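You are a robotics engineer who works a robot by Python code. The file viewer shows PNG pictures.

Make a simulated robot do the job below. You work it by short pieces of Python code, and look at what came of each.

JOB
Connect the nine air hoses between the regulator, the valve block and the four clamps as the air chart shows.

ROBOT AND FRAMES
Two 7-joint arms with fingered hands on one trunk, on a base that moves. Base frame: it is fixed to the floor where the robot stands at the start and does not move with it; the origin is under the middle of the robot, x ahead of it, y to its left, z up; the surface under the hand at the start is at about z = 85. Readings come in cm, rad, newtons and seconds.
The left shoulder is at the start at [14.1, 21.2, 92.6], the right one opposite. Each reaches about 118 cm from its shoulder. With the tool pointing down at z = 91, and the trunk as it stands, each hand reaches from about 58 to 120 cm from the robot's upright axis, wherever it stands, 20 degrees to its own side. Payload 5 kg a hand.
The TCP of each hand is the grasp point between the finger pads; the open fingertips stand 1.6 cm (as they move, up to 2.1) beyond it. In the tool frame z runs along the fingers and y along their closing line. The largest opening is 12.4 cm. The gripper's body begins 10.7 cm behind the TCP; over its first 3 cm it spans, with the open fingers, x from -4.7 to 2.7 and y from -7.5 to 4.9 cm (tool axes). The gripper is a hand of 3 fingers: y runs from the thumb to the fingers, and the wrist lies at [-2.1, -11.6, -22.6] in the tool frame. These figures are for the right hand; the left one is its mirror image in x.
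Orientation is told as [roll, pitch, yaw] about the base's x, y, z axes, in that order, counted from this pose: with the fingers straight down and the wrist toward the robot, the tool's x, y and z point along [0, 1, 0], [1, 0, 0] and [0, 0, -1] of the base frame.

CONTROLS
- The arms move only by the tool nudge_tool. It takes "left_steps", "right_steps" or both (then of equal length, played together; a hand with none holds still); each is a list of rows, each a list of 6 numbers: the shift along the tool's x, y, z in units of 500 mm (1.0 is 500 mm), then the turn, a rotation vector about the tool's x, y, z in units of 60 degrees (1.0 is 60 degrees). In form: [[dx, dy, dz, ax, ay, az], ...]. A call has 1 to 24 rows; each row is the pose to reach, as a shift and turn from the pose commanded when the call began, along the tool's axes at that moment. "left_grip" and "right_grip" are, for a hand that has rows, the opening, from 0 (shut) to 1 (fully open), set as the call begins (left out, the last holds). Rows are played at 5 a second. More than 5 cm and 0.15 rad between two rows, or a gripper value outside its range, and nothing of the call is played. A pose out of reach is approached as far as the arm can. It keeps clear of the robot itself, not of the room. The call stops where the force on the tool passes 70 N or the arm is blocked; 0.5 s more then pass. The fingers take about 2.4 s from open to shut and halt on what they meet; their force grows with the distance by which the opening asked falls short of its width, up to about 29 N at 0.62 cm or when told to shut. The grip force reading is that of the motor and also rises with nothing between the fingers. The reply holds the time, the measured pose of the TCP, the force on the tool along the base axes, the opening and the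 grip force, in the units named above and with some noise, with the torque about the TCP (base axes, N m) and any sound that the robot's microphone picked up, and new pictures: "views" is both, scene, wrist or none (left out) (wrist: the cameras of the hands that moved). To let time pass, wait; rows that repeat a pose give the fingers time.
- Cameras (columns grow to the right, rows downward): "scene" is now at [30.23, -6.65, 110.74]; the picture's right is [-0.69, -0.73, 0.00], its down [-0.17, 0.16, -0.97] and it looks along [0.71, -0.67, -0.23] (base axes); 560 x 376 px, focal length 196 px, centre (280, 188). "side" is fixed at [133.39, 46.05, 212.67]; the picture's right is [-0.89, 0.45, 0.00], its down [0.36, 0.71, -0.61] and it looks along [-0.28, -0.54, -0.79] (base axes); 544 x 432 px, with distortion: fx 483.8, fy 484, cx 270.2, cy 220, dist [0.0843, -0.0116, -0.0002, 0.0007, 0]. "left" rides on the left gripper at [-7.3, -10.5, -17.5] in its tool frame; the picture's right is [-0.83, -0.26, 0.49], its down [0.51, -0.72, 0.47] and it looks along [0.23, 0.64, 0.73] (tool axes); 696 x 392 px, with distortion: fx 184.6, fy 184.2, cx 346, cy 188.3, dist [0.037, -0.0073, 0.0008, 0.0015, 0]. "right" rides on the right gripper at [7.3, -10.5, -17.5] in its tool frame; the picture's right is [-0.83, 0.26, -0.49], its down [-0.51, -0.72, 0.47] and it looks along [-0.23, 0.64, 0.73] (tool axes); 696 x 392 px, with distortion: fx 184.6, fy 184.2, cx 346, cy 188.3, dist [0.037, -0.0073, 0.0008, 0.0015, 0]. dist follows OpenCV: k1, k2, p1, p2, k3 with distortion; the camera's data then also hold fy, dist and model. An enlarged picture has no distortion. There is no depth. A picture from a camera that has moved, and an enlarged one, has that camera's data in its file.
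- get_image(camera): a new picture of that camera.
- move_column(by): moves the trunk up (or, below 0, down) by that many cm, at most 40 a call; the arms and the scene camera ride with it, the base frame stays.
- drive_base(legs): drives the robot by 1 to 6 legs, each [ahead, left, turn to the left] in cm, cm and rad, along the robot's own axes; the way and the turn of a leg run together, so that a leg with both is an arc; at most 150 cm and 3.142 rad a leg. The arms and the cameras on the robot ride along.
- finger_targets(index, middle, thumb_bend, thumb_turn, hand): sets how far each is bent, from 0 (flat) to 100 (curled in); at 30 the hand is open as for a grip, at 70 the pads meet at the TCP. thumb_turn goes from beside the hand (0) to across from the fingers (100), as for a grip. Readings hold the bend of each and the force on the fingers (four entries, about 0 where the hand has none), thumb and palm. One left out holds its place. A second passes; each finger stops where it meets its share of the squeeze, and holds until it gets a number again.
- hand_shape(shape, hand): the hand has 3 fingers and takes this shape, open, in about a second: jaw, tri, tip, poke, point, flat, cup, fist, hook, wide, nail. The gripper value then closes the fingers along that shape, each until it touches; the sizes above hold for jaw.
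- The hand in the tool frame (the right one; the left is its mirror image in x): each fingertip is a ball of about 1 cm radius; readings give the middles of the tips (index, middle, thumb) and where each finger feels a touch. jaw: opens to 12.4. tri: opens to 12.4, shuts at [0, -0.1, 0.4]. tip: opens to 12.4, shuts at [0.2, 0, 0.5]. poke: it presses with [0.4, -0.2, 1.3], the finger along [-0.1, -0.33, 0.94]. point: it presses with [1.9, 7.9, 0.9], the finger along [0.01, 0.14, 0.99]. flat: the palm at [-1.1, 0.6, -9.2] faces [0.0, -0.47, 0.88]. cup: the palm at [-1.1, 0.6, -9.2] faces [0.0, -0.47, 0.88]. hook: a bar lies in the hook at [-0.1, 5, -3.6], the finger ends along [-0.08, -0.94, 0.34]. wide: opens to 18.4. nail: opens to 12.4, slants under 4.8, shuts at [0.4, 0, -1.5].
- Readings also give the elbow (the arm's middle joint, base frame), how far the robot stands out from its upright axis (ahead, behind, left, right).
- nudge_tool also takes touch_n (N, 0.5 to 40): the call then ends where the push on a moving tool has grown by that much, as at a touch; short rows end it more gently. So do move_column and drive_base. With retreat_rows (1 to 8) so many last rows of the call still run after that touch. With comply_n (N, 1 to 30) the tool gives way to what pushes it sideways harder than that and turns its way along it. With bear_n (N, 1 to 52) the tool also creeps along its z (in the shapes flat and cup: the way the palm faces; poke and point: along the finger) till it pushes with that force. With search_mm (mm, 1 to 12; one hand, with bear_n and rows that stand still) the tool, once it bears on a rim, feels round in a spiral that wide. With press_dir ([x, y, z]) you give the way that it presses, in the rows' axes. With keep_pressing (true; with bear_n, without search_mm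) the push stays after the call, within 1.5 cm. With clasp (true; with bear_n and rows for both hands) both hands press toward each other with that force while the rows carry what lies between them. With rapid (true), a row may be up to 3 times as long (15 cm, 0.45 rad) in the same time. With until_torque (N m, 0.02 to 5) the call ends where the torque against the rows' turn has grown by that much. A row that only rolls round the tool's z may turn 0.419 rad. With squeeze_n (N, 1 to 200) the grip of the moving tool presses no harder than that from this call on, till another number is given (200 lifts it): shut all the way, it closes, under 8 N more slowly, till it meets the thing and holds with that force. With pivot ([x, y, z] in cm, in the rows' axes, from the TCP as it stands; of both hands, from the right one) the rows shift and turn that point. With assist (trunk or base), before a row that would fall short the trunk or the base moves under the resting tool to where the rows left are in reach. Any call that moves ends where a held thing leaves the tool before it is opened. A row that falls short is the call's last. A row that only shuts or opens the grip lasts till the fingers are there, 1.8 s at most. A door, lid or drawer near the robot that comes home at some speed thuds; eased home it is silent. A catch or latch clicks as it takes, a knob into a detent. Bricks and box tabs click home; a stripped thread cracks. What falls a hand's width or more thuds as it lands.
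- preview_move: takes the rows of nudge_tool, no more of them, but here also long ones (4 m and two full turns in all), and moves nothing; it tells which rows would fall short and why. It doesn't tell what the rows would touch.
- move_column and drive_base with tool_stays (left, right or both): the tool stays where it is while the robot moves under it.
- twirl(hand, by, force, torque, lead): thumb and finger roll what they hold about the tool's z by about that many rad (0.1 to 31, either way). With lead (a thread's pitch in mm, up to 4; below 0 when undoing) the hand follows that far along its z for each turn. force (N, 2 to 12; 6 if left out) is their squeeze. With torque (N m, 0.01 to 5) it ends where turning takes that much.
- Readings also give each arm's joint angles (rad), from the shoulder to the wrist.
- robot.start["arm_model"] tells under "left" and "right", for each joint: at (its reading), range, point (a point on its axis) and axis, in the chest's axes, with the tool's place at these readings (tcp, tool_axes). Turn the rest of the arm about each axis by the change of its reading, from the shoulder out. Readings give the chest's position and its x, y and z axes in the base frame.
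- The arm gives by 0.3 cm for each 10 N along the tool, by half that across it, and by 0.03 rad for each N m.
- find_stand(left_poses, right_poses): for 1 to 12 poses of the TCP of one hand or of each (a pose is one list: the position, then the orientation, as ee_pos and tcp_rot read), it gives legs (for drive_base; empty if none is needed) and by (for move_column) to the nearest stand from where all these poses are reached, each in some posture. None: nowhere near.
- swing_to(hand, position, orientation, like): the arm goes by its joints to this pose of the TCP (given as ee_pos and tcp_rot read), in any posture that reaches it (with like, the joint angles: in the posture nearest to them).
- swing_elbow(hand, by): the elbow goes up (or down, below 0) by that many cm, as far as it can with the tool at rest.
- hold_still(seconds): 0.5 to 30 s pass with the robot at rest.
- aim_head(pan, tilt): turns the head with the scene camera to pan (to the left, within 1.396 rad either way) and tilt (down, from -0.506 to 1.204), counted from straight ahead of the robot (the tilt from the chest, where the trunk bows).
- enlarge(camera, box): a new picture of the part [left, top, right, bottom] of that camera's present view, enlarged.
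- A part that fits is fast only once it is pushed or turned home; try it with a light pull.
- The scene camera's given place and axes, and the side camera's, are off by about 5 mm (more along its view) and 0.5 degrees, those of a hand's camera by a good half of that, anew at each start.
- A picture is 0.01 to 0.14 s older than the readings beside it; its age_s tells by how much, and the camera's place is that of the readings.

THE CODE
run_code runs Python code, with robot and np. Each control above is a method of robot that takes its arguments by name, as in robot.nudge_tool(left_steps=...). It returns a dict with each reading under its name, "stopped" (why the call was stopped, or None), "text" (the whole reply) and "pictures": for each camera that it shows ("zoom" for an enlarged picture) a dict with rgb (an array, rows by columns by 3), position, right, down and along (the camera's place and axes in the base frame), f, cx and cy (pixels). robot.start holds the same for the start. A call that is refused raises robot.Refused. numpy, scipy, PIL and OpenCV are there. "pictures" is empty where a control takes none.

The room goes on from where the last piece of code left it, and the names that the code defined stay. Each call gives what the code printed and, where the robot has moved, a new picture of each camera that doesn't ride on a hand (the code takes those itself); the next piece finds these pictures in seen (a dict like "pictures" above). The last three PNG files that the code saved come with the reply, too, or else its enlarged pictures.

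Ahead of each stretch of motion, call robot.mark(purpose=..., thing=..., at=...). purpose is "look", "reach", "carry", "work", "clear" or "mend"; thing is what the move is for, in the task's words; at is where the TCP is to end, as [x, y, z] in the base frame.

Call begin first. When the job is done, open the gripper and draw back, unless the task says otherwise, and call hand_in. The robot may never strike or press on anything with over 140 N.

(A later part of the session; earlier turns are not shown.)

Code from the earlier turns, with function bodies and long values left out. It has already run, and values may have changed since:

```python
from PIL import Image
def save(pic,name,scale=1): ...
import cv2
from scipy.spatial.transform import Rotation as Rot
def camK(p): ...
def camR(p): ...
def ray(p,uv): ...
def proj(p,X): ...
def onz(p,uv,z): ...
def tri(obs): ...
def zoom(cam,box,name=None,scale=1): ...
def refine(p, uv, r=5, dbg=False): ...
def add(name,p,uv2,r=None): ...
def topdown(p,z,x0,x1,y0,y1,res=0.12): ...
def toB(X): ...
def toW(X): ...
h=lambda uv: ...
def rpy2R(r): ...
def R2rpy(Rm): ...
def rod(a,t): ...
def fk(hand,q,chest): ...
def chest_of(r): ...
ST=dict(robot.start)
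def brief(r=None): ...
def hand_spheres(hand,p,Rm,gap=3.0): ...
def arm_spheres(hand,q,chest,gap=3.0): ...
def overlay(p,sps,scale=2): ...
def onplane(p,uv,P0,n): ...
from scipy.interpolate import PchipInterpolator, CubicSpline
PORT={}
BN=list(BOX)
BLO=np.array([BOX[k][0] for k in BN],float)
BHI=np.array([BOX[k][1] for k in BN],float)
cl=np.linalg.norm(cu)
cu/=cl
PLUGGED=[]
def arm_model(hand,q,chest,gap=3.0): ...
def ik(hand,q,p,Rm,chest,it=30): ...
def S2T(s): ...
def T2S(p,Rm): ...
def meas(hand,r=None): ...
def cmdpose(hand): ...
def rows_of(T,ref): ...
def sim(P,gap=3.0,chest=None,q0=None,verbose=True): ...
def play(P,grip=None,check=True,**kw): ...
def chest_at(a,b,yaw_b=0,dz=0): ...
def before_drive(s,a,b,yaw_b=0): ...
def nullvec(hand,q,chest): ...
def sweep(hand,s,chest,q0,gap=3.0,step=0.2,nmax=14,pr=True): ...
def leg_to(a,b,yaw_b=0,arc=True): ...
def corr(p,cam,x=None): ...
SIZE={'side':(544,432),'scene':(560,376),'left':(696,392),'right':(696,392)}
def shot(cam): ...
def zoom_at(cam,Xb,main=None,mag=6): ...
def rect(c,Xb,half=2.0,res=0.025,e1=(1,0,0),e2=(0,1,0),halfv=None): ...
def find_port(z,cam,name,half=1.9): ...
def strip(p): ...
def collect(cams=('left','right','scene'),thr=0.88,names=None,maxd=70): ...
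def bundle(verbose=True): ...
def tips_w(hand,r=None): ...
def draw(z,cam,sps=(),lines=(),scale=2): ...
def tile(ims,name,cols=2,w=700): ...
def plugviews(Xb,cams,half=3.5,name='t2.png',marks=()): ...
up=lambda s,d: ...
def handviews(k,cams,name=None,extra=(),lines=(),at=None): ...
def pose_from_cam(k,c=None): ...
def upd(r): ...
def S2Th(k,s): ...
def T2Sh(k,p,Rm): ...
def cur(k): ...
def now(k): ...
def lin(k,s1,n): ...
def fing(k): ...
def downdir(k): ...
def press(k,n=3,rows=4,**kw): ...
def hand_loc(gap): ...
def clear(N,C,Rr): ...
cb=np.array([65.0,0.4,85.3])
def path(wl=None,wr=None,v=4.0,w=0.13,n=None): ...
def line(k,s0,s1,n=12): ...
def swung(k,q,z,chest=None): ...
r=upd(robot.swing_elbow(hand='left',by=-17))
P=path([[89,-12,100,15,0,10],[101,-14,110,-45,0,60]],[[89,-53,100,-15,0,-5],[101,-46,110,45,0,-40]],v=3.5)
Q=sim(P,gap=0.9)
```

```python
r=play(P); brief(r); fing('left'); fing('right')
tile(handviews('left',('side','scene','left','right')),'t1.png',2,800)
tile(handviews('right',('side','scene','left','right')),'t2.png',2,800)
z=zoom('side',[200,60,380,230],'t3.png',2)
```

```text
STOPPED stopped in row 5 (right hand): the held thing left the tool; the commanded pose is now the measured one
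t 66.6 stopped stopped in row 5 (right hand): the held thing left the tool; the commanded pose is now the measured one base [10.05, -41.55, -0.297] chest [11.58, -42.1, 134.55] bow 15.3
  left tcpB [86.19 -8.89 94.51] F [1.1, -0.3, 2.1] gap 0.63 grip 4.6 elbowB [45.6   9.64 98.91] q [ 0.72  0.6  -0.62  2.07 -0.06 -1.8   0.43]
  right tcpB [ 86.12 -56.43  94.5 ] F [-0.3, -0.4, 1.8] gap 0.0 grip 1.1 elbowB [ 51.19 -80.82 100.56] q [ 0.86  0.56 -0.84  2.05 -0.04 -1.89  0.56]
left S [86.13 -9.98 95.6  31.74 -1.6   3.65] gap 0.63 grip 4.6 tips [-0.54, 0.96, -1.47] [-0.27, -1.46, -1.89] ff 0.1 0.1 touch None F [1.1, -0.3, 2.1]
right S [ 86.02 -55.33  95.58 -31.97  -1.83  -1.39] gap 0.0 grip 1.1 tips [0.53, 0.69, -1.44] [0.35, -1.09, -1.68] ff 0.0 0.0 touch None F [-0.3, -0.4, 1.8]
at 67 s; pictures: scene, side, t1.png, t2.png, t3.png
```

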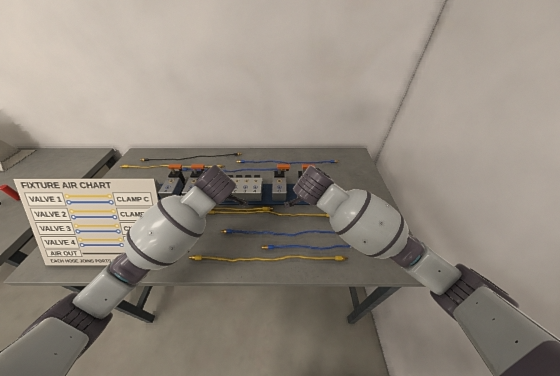

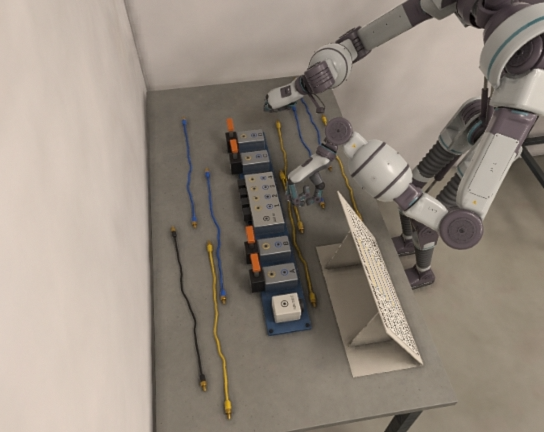

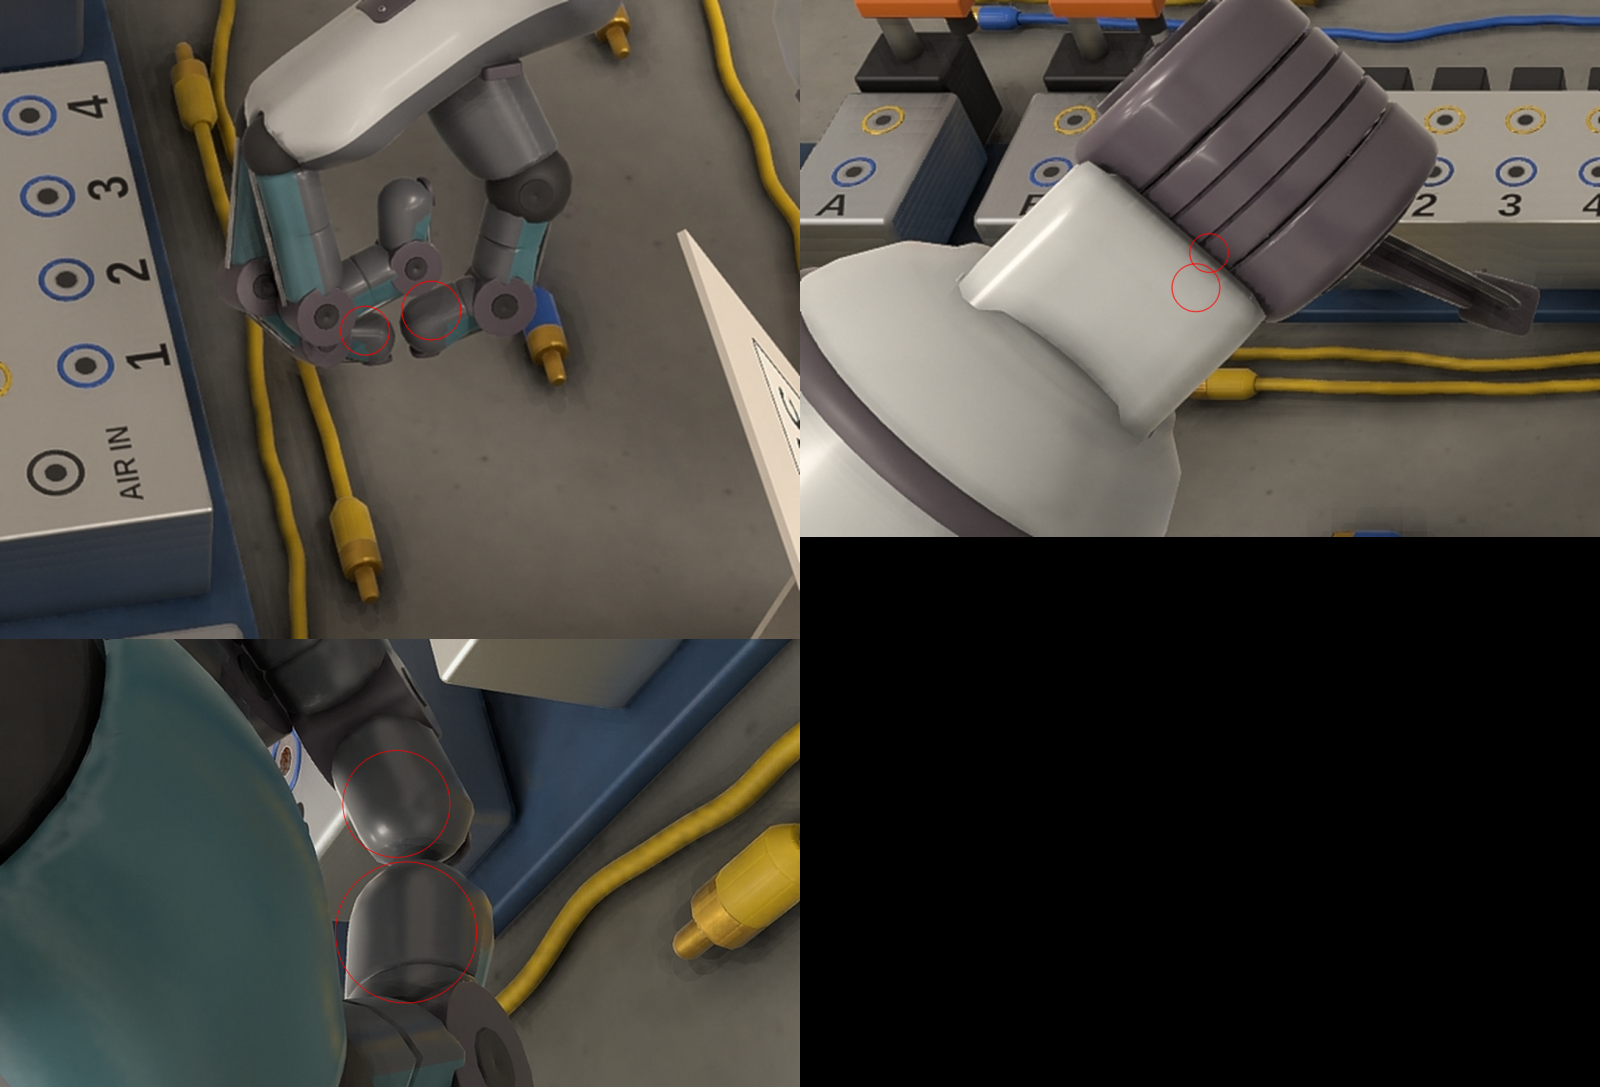

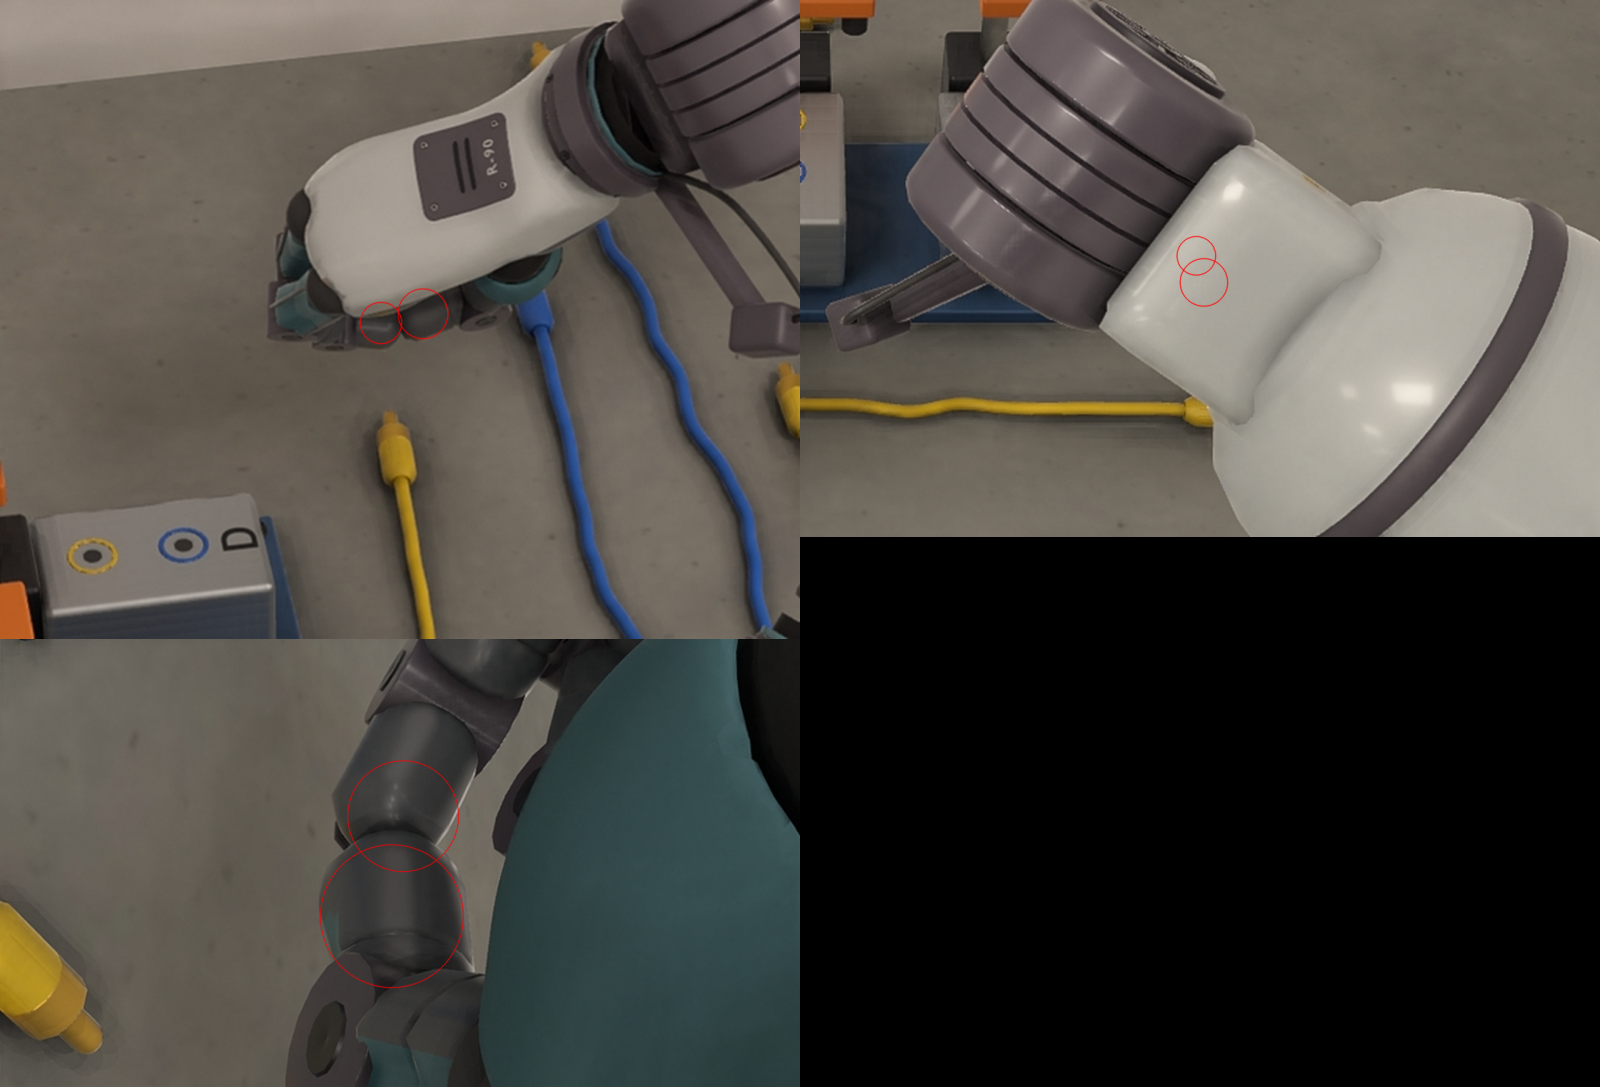

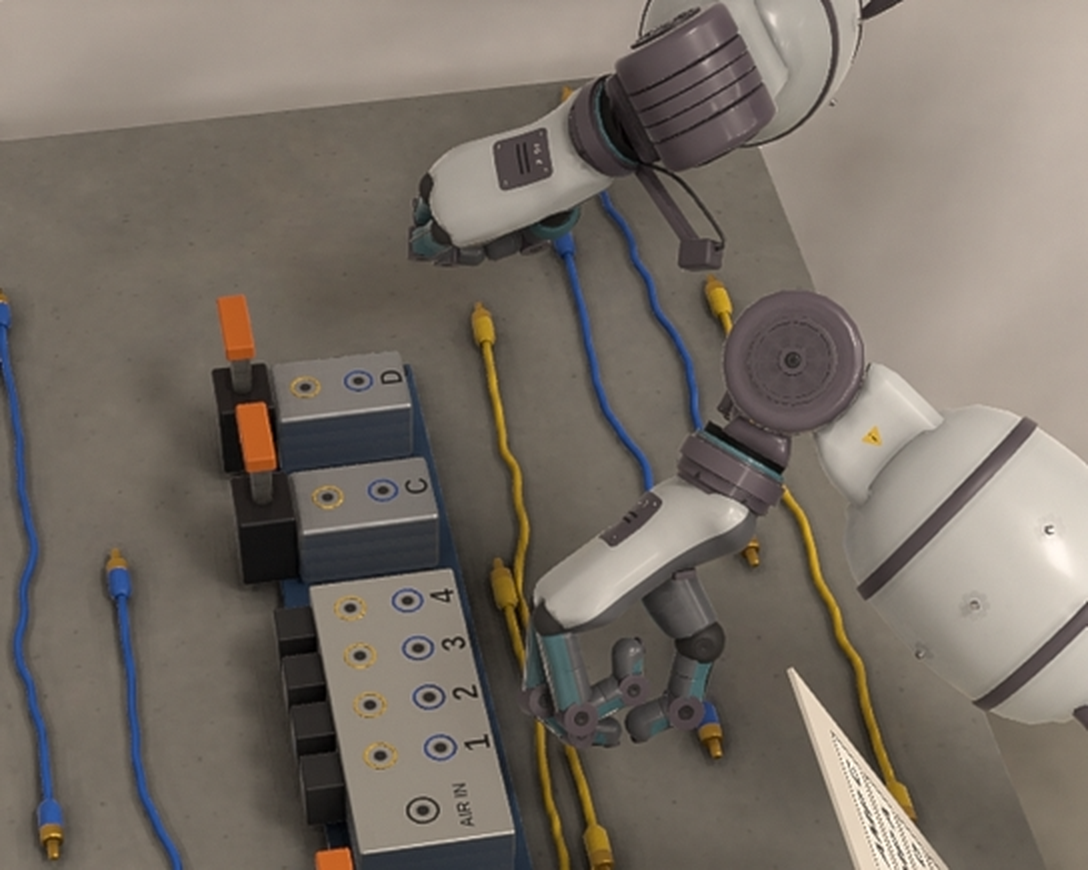

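```python
tile(plugviews([86.5,-57,85.78],('side','right'))+plugviews([86.5,-7.5,85.78],('side','left')),'t2.png',2,560)
def tdB(cam,a0,a1,b0,b1,z=85.5,res=0.06,name=None,grid=5,pic=None):
    c=corr(pic or shot(cam),cam)
    if pic is None:
        uv=proj(c,toW([[a,b,z] for a in(a0,a1) for b in(b0,b1)])); W_,H_=SIZE[cam]
        c=corr(zoom(cam,[max(0,uv[:,0].min()),max(0,uv[:,1].min()),min(W_,uv[:,0].max()),min(H_,uv[:,1].max())]),cam)
    im=np.ascontiguousarray(rect(c,[(a0+a1)/2,(b0+b1)/2,z],(b1-b0)/2,res,halfv=(a1-a0)/2)); H,W_=im.shape[:2]; ov=im.copy()
    for b in np.arange(np.ceil(b0/grid)*grid,b1,grid):
        x=int((b1-b)/res); cv2.line(ov,(x,0),(x,H),(255,255,255),1)
    for a in np.arange(np.ceil(a0/grid)*grid,a1,grid):
        x=int((a1-a)/res); cv2.line(ov,(0,x),(W_,x),(255,255,255),1)
    im=cv2.addWeighted(im,0.65,ov,0.35,0)
    for b in np.arange(np.ceil(b0/grid)*grid,b1,grid): cv2.putText(im,'%d'%b,(int((b1-b)/res)+2,14),0,0.45,(255,0,0),1)
    for a in np.arange(np.ceil(a0/grid)*grid,a1,grid): cv2.putText(im,'%d'%a,(2,int((a1-a)/res)-2),0,0.45,(255,0,0),1)
    if name: Image.fromarray(im).save(name)
    return im
_=tdB('side',62,105,-75,5,name='t1.png')
```

```text
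at 67 s; pictures: t2.png, t1.png
```

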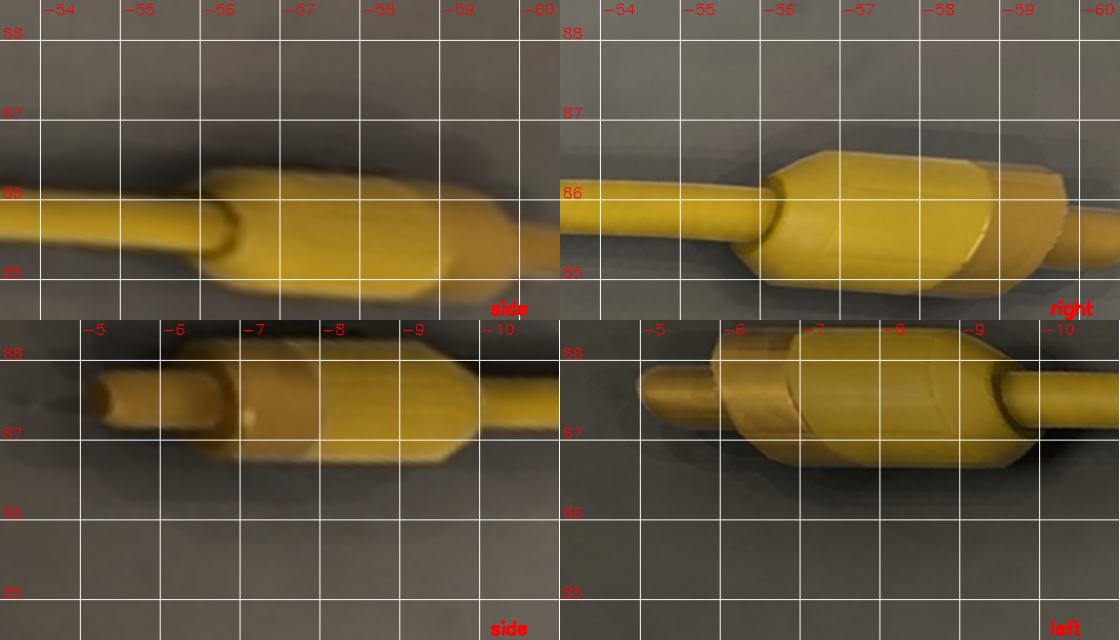

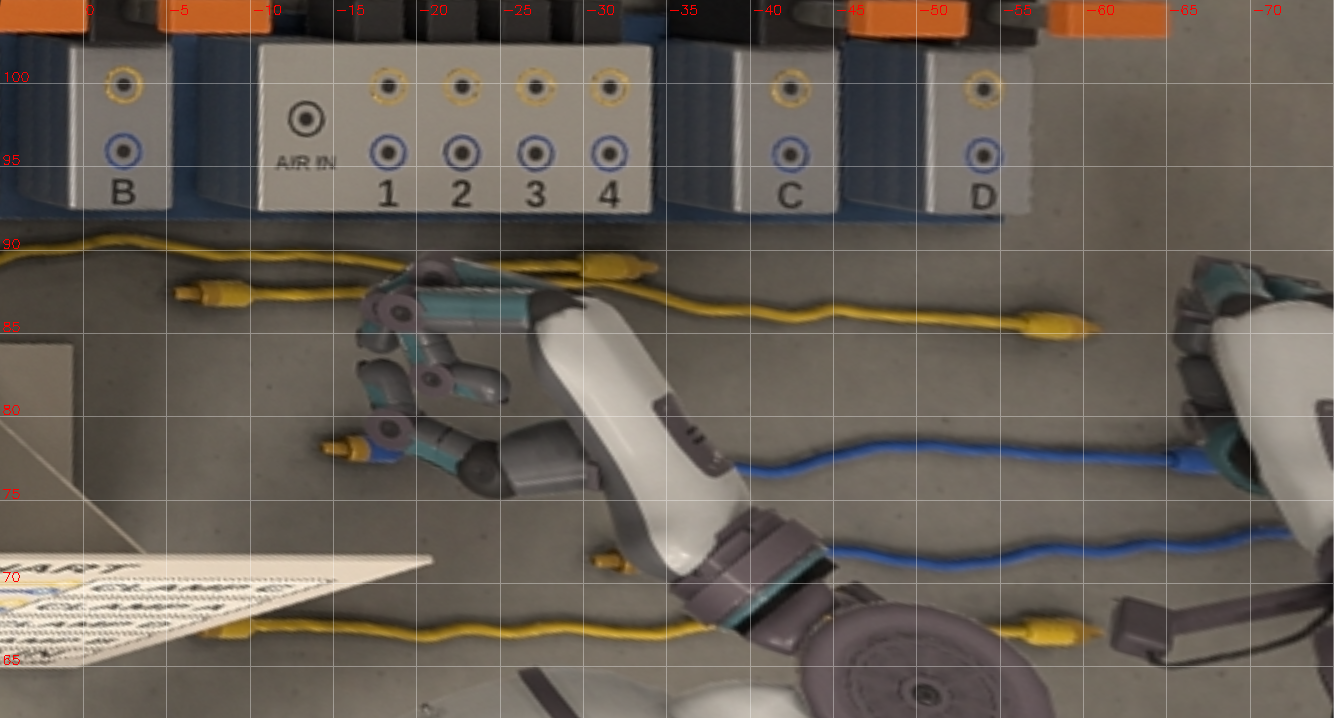

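```python
nail_loc=hand_loc
def tip_loc(gap):
    o=max(0,(gap-0.9)/2)
    return [('tip',[0.3,1.4+o,0.55],0.87),('ttip',[0,-1.5-o,0.4],1.0),('DIP',[0.4,2.3+o*.8,-1.1],0.95),('tIP',[0,-2.8-o*0.8,-1.8],1.15),('tdist',[0,-2.1-o,-0.7],1.0),
     ('imid',[0.5,3.2+o*0.7,-2.4],0.95),('PIP',[0.6,4.1+o*0.6,-3.7],1.15),('MCP',[1.2,3.6,-9.2],1.4),('prox',[0.9,3.9,-6.5],1.15),('tprox',[0,-3.6-o*0.6,-3.5],1.1),('tMCP',[0,-4.4-o*0.4,-5.3],1.5),
     ('mPIP',[-1.9,3.8,-3.9],1.15),('mDIP',[-1.5,0.1,-3.6],1.0),('mmid',[-1.7,1.9,-3.75],0.95),('mtip',[-1.2,-0.4,-5.6],0.87),('mMCP',[-2.2,3.6,-9.2],1.4),('mprox',[-2.05,3.7,-6.5],1.1),
     ('palm1',[-0.7,2,-10.5],3.0),('thenar',[0.4,-4.6,-9],2.4),('palm2',[-1,-1,-12.5],3.6),('palm3',[-1,-4.5,-13.5],3.8),('flange',[-2.1,-7.2,-16.8],4.5),
     ('cam',[7.65,-11.4,-18.5],2.0),('stalk',[3.5,-9.5,-17.5],1.0)]
hand_loc=tip_loc
CT=np.array([0,-0.08,0.47]); CTX={'left':-0.13,'right':0.13}
g2=np.array([85.65,-57.6,86.25,-58,-3,-3.5])
P=path([[84,-8,100,15,-10,10],[84,-8,103,0,-15,15]],[up(g2,3),g2],v=2.5); Q=sim(P,gap=2.5)
print(robot.preview_move(**{k+'_steps':rows_of(T,cmdpose(k)) for k,T in P.items()})['text'])
```

```text
sim left N 9 | near 5.3 palm1 CHART 8 | chart 5.3 palm1 8 | ikerr 0.00 lim 0.20 q [ 0.51  0.62 -0.21  2.32  0.16 -1.61  0.71] elbow [38.07 11.52 96.62]
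 sim right N 9 | near 1.7 imid table 8 | chart 32.7 wr2 5 | ikerr 0.00 lim 0.01 q [ 0.81  0.44 -1.03  1.8  -0.5  -1.95  0.42] elbow [ 50.2  -75.45  96.82]
 arms apart 8.6 cam wr2 2
every row is in reach
left fingertips at the last pose, as now bent (base frame): [[78.4, -32.9, 104.8], [75.9, -30.9, 109.7], [76.3, -32.5, 104.6]]
right fingertips at the last pose, as now bent (base frame): [[66.3, -78.7, 86.7], [65.9, -75.8, 90.5], [64.6, -78.1, 87.0]]
at 67 s; pictures: scene, side
```

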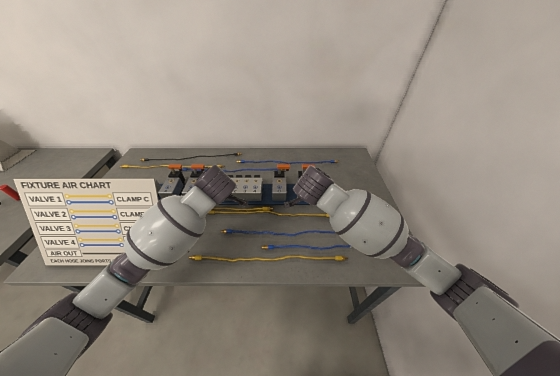

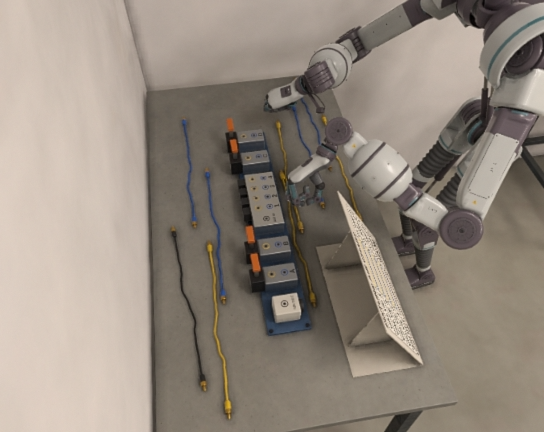

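```python
robot.mark(purpose='mend',thing='first yellow hose, right plug',at=S2Th('right',g2)[0].tolist())
r=upd(robot.hand_shape(shape='tip',hand='right'))
P=path([[85,-9,98,20,-6,6],[84,-8,100,10,-10,10]],[up(g2,3),g2],v=2.5,n=12)
r=play(P,grip={'right':0.2}); fing('right')
r=press('right',n=4); fing('right')
tile(handviews('right',('side','right')),'t1.png',2,800)
```

```text
right S [ 85.67 -57.62  85.99 -57.98  -2.69  -3.51] gap 2.62 grip 0.1 tips [0.21, 1.71, 0.34] [0.09, -1.93, 0.26] ff 0.0 0.0 touch None F [0.1, 0.0, -0.8]
right S [ 85.69 -57.46  85.85 -58.1   -2.64  -3.39] gap 2.37 grip 0.0 tips [0.23, 2.2, 0.58] [-0.06, -2.31, 0.26] ff 2.1 1.6 touch [[0.62, 2.36, 1.72], None, [0.3, -2.73, 1.63]] F [0.14, 0.52, 2.03]
at 72 s; pictures: scene, side, t1.png
```

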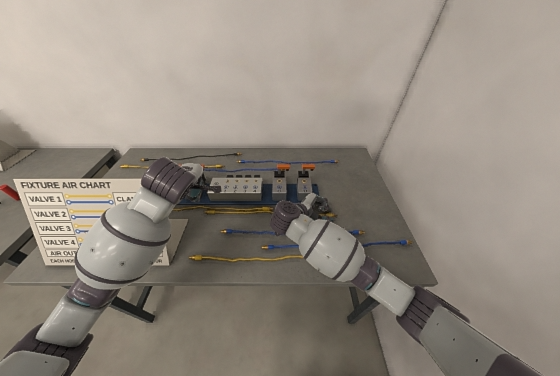

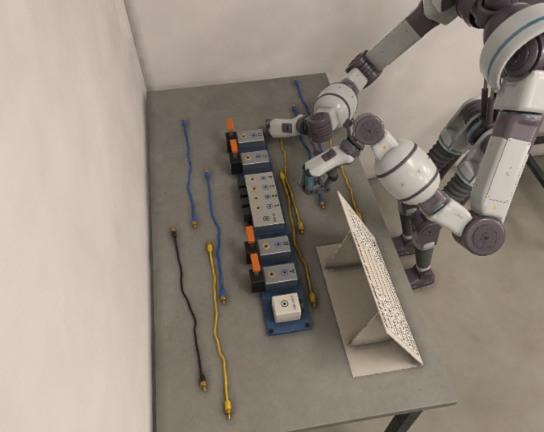

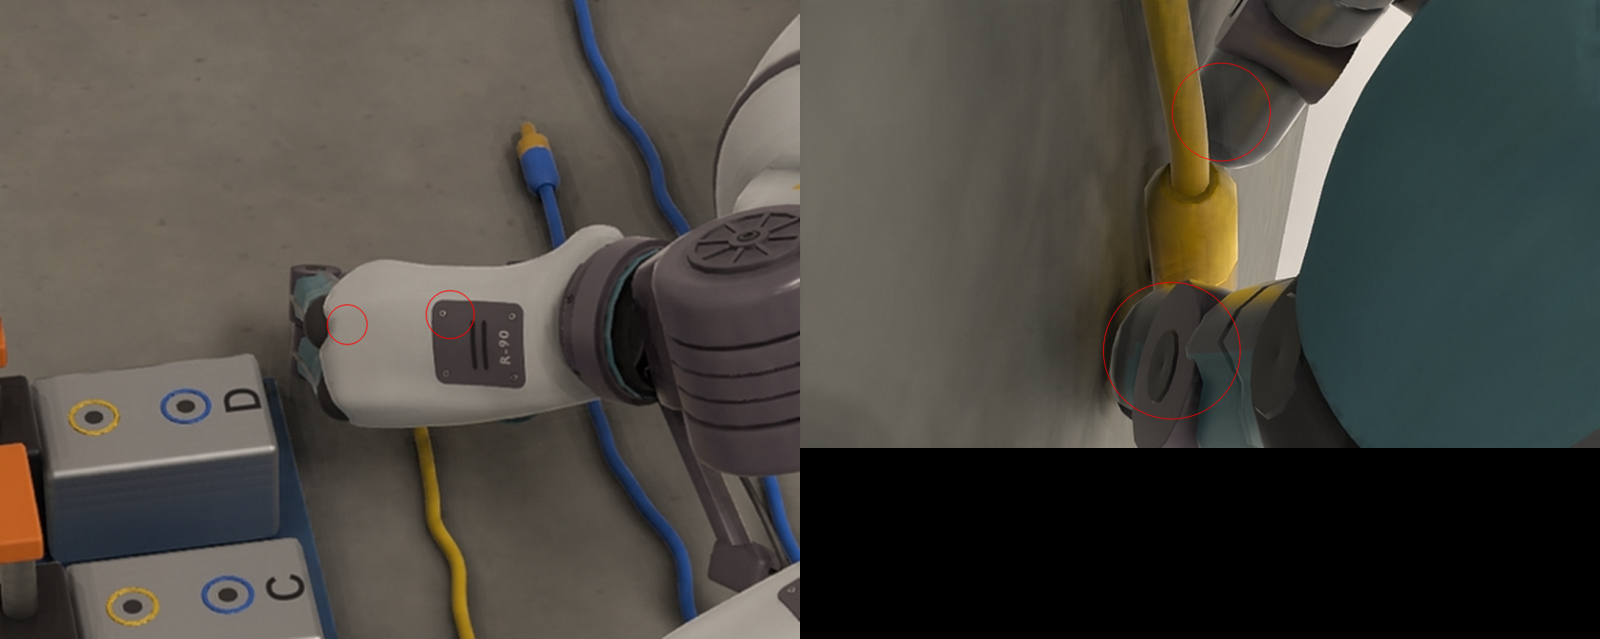

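```python
r=press('right',rows=3,right_grip=0,squeeze_n=6); fing('right')
ims=handviews('right',('right',))
s0=cur('right')
r=play({'right':lin('right',up(s0,1.6),3)}); fing('right'); ims+=handviews('right',('right',))
if not r['stopped']:
    r=play({'right':lin('right',up(s0,2.0),5)},grip={'right':0},squeeze_n=16); fing('right'); ims+=handviews('right',('right',))
tile(ims,'t1.png',2,800)
```

```text
right S [ 85.72 -57.66  85.96 -58.21  -2.86  -3.45] gap 0.47 grip 5.5 tips [0.4, 1.37, 0.65] [0.0, -1.54, 0.41] ff 7.9 4.1 touch [[0.49, 1.19, 1.21], None, [0.16, -0.82, 0.62]] F [0.61, 0.33, 4.59]
right S [ 85.62 -57.58  87.45 -57.98  -2.75  -3.45] gap 0.37 grip 2.7 tips [0.4, 1.37, 0.65] [-0.01, -1.73, 0.37] ff 4.9 5.0 touch [[0.4, 0.63, 0.7], None, [0.35, -0.8, 0.62]] F [0.0, 0.9, -0.7]
right S [ 85.79 -57.6   87.87 -58.1   -2.64  -3.39] gap 0.31 grip 7.3 tips [0.35, 1.25, 0.6] [0.05, -1.61, 0.36] ff 9.1 9.3 touch [[0.29, 0.63, 0.7], None, [0.31, -0.8, 0.67]] F [0.0, -1.0, -0.1]
at 76 s; pictures: scene, side, t1.png
```

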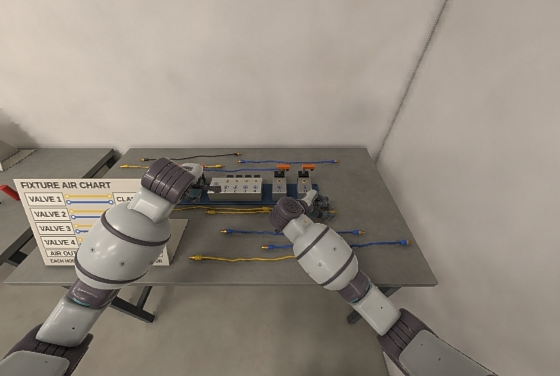

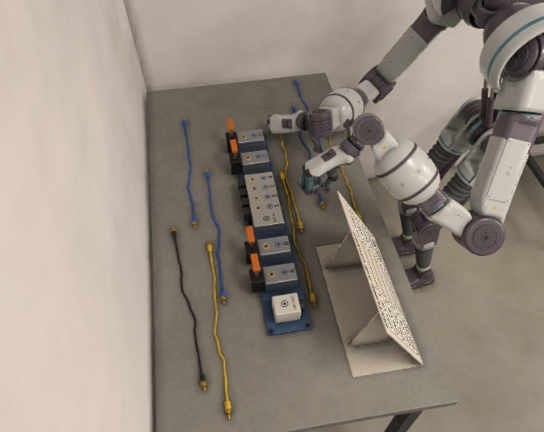

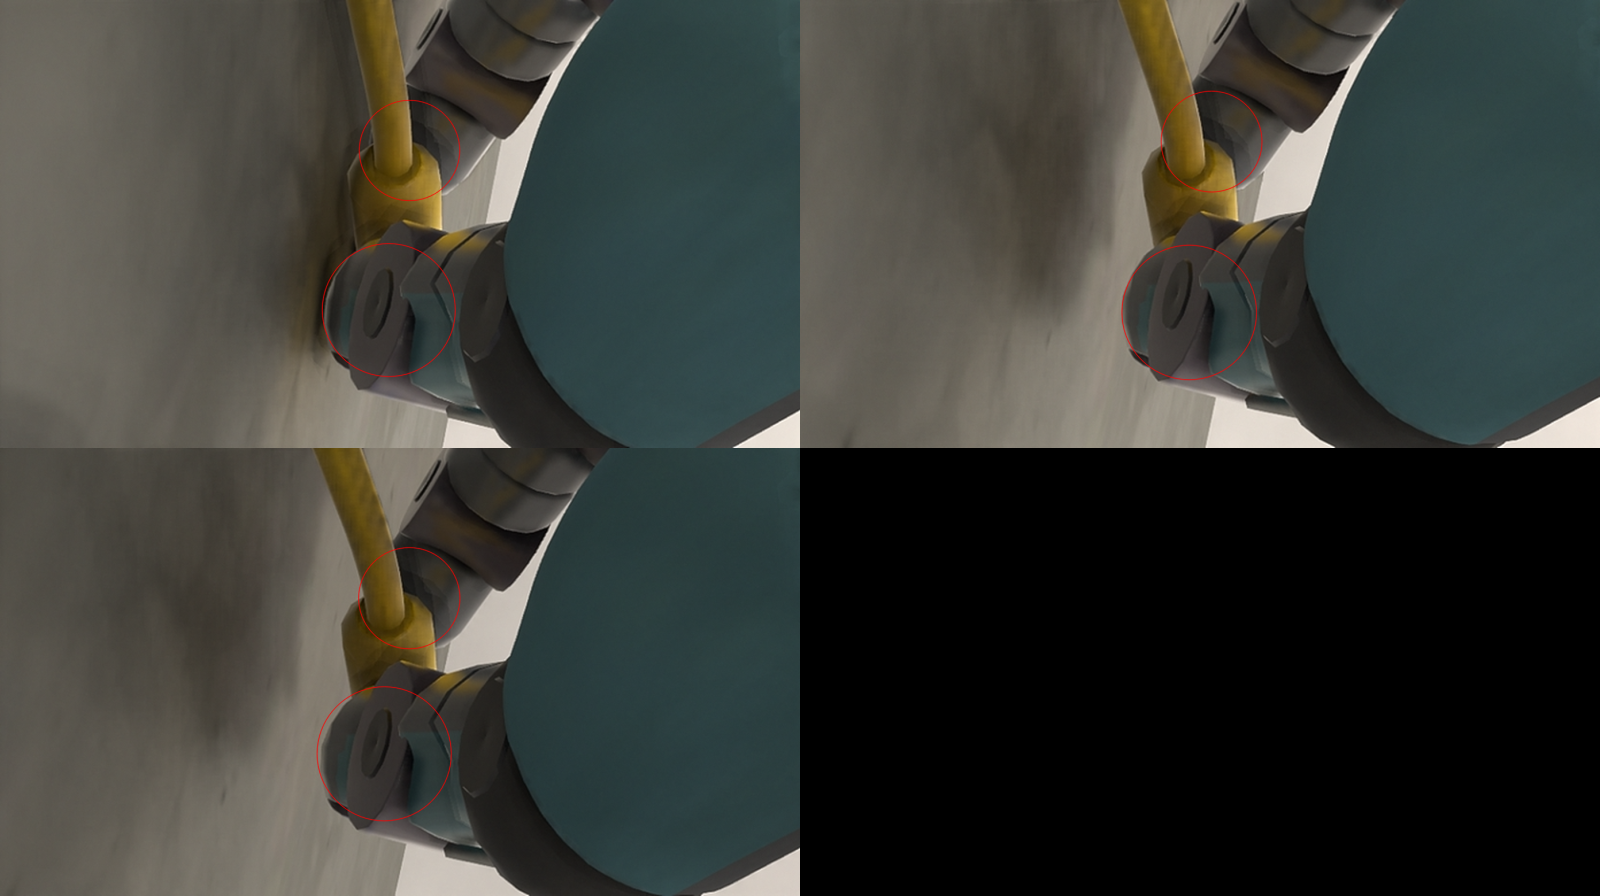

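```python
brief()
HB={'right':[290,150,406,215],'left':[290,150,406,215]}
def ymask(im):
    im=np.asarray(im).astype(float); return ((im[...,0]-im[...,2])/(im.sum(2)+30)>0.24)
def track(k,ims=None):
    z=zoom(k,HB[k]); m=ymask(z['rgb']); out=[]
    for row in (110,150,170,190):
        xs=np.where(m[row])[0]; out.append((int(xs.min()),int(xs.max())) if len(xs) else None)
    if ims is not None: ims.append(np.asarray(z['rgb']).astype(np.uint8))
    return out
ims=[]; print(track('right',ims))
for i in range(2):
    r=upd(robot.hold_still(seconds=1.5)); print(r['time'],track('right',ims),r['right_finger forces'],r['right_finger_gap'])
tile(ims,'t1.png',2,696)
```

```text
t 75.8 stopped None base [10.05, -41.55, -0.297] chest [11.63, -42.2, 134.6] bow 15.4
  left tcpB [ 84.02  -8.08 100.64] F [0.3, 0.7, -0.4] gap 0.01 grip 9.9 elbowB [40.57 11.68 97.25] q [ 0.57  0.63 -0.32  2.26  0.13 -1.69  0.61]
  right tcpB [ 85.87 -57.28  88.23] F [0.0, -1.0, -0.1] gap 0.31 grip 7.3 elbowB [ 43.64 -68.14  90.57] q [ 0.6   0.26 -0.71  1.82 -0.78 -1.79  0.15]
[(173, 218), (189, 233), (197, 240), (206, 248)]
77.3 [(175, 220), (190, 234), (199, 241), (207, 250)] [9.1, 0.0, 0.0, 0.1, 9.1, 0.0] 0.31
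78.8 [(175, 220), (191, 234), (199, 242), (207, 250)] [9.1, 0.0, 0.0, 0.0, 9.1, 0.1] 0.31
at 79 s; pictures: scene, side, t1.png
```

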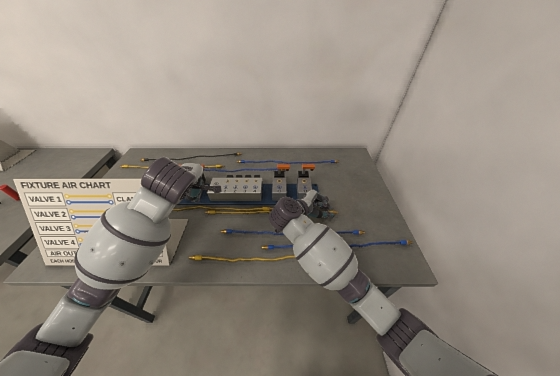

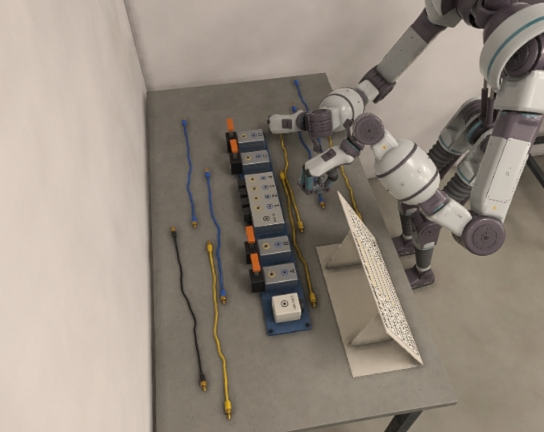

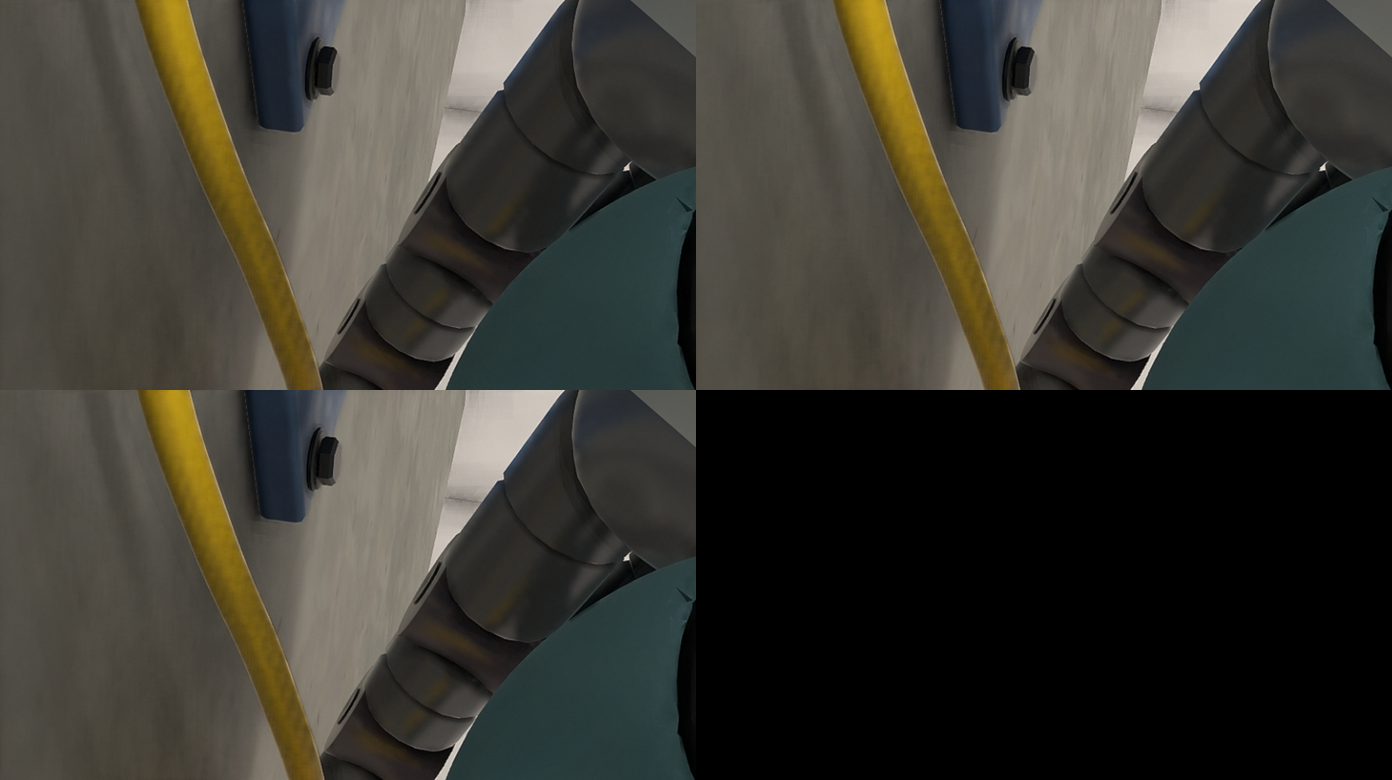

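```python
HB={'right':[290,195,406,260],'left':[290,195,406,260]}
ims=[]; print(track('right',ims))
s0=cur('right'); print(s0)
robot.mark(purpose='carry',thing='first yellow hose, right plug to clamp C',at=S2Th('right',up(s0,6))[0].tolist())
r=play({'right':lin('right',up(s0,0.8),4)},grip={'right':0},squeeze_n=28); fing('right'); print(track('right',ims))
if not r['stopped']:
    r=play({'right':lin('right',[85.7,-55,92,-38,-3,-3.5],7)}); fing('right'); print(track('right',ims))
tile(ims,'t1.png',2,696)
z=zoom('side',[240,70,360,240],'t3.png',2)
z=zoom('scene',[190,150,370,270],'t2.png',2)
```

```text
[(289, 314), (291, 334), (284, 348), (279, 352)]
[ 85.72 -57.66  87.96 -58.21  -2.86  -3.45]
right S [ 85.54 -57.5   88.63 -58.1   -2.64  -3.39] gap 0.37 grip 12.6 tips [0.35, 1.25, 0.6] [-0.04, -1.48, 0.43] ff 13.9 13.2 touch [[0.39, 0.72, 0.73], None, [0.29, -0.84, 0.44]] F [0.2, 0.6, -0.6]
[(290, 313), (290, 342), (282, 350), (280, 353)]
right S [ 85.5  -54.84  92.   -38.1   -2.86  -3.34] gap 0.37 grip 12.5 tips [0.35, 1.25, 0.6] [-0.04, -1.48, 0.43] ff 13.7 13.2 touch [[0.39, 0.73, 0.78], None, [0.35, -0.77, 0.56]] F [-0.7, -0.5, 0.4]
[(281, 311), (288, 338), (276, 346), (277, 340)]
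at 82 s; pictures: scene, side, t1.png, t3.png, t2.png
```

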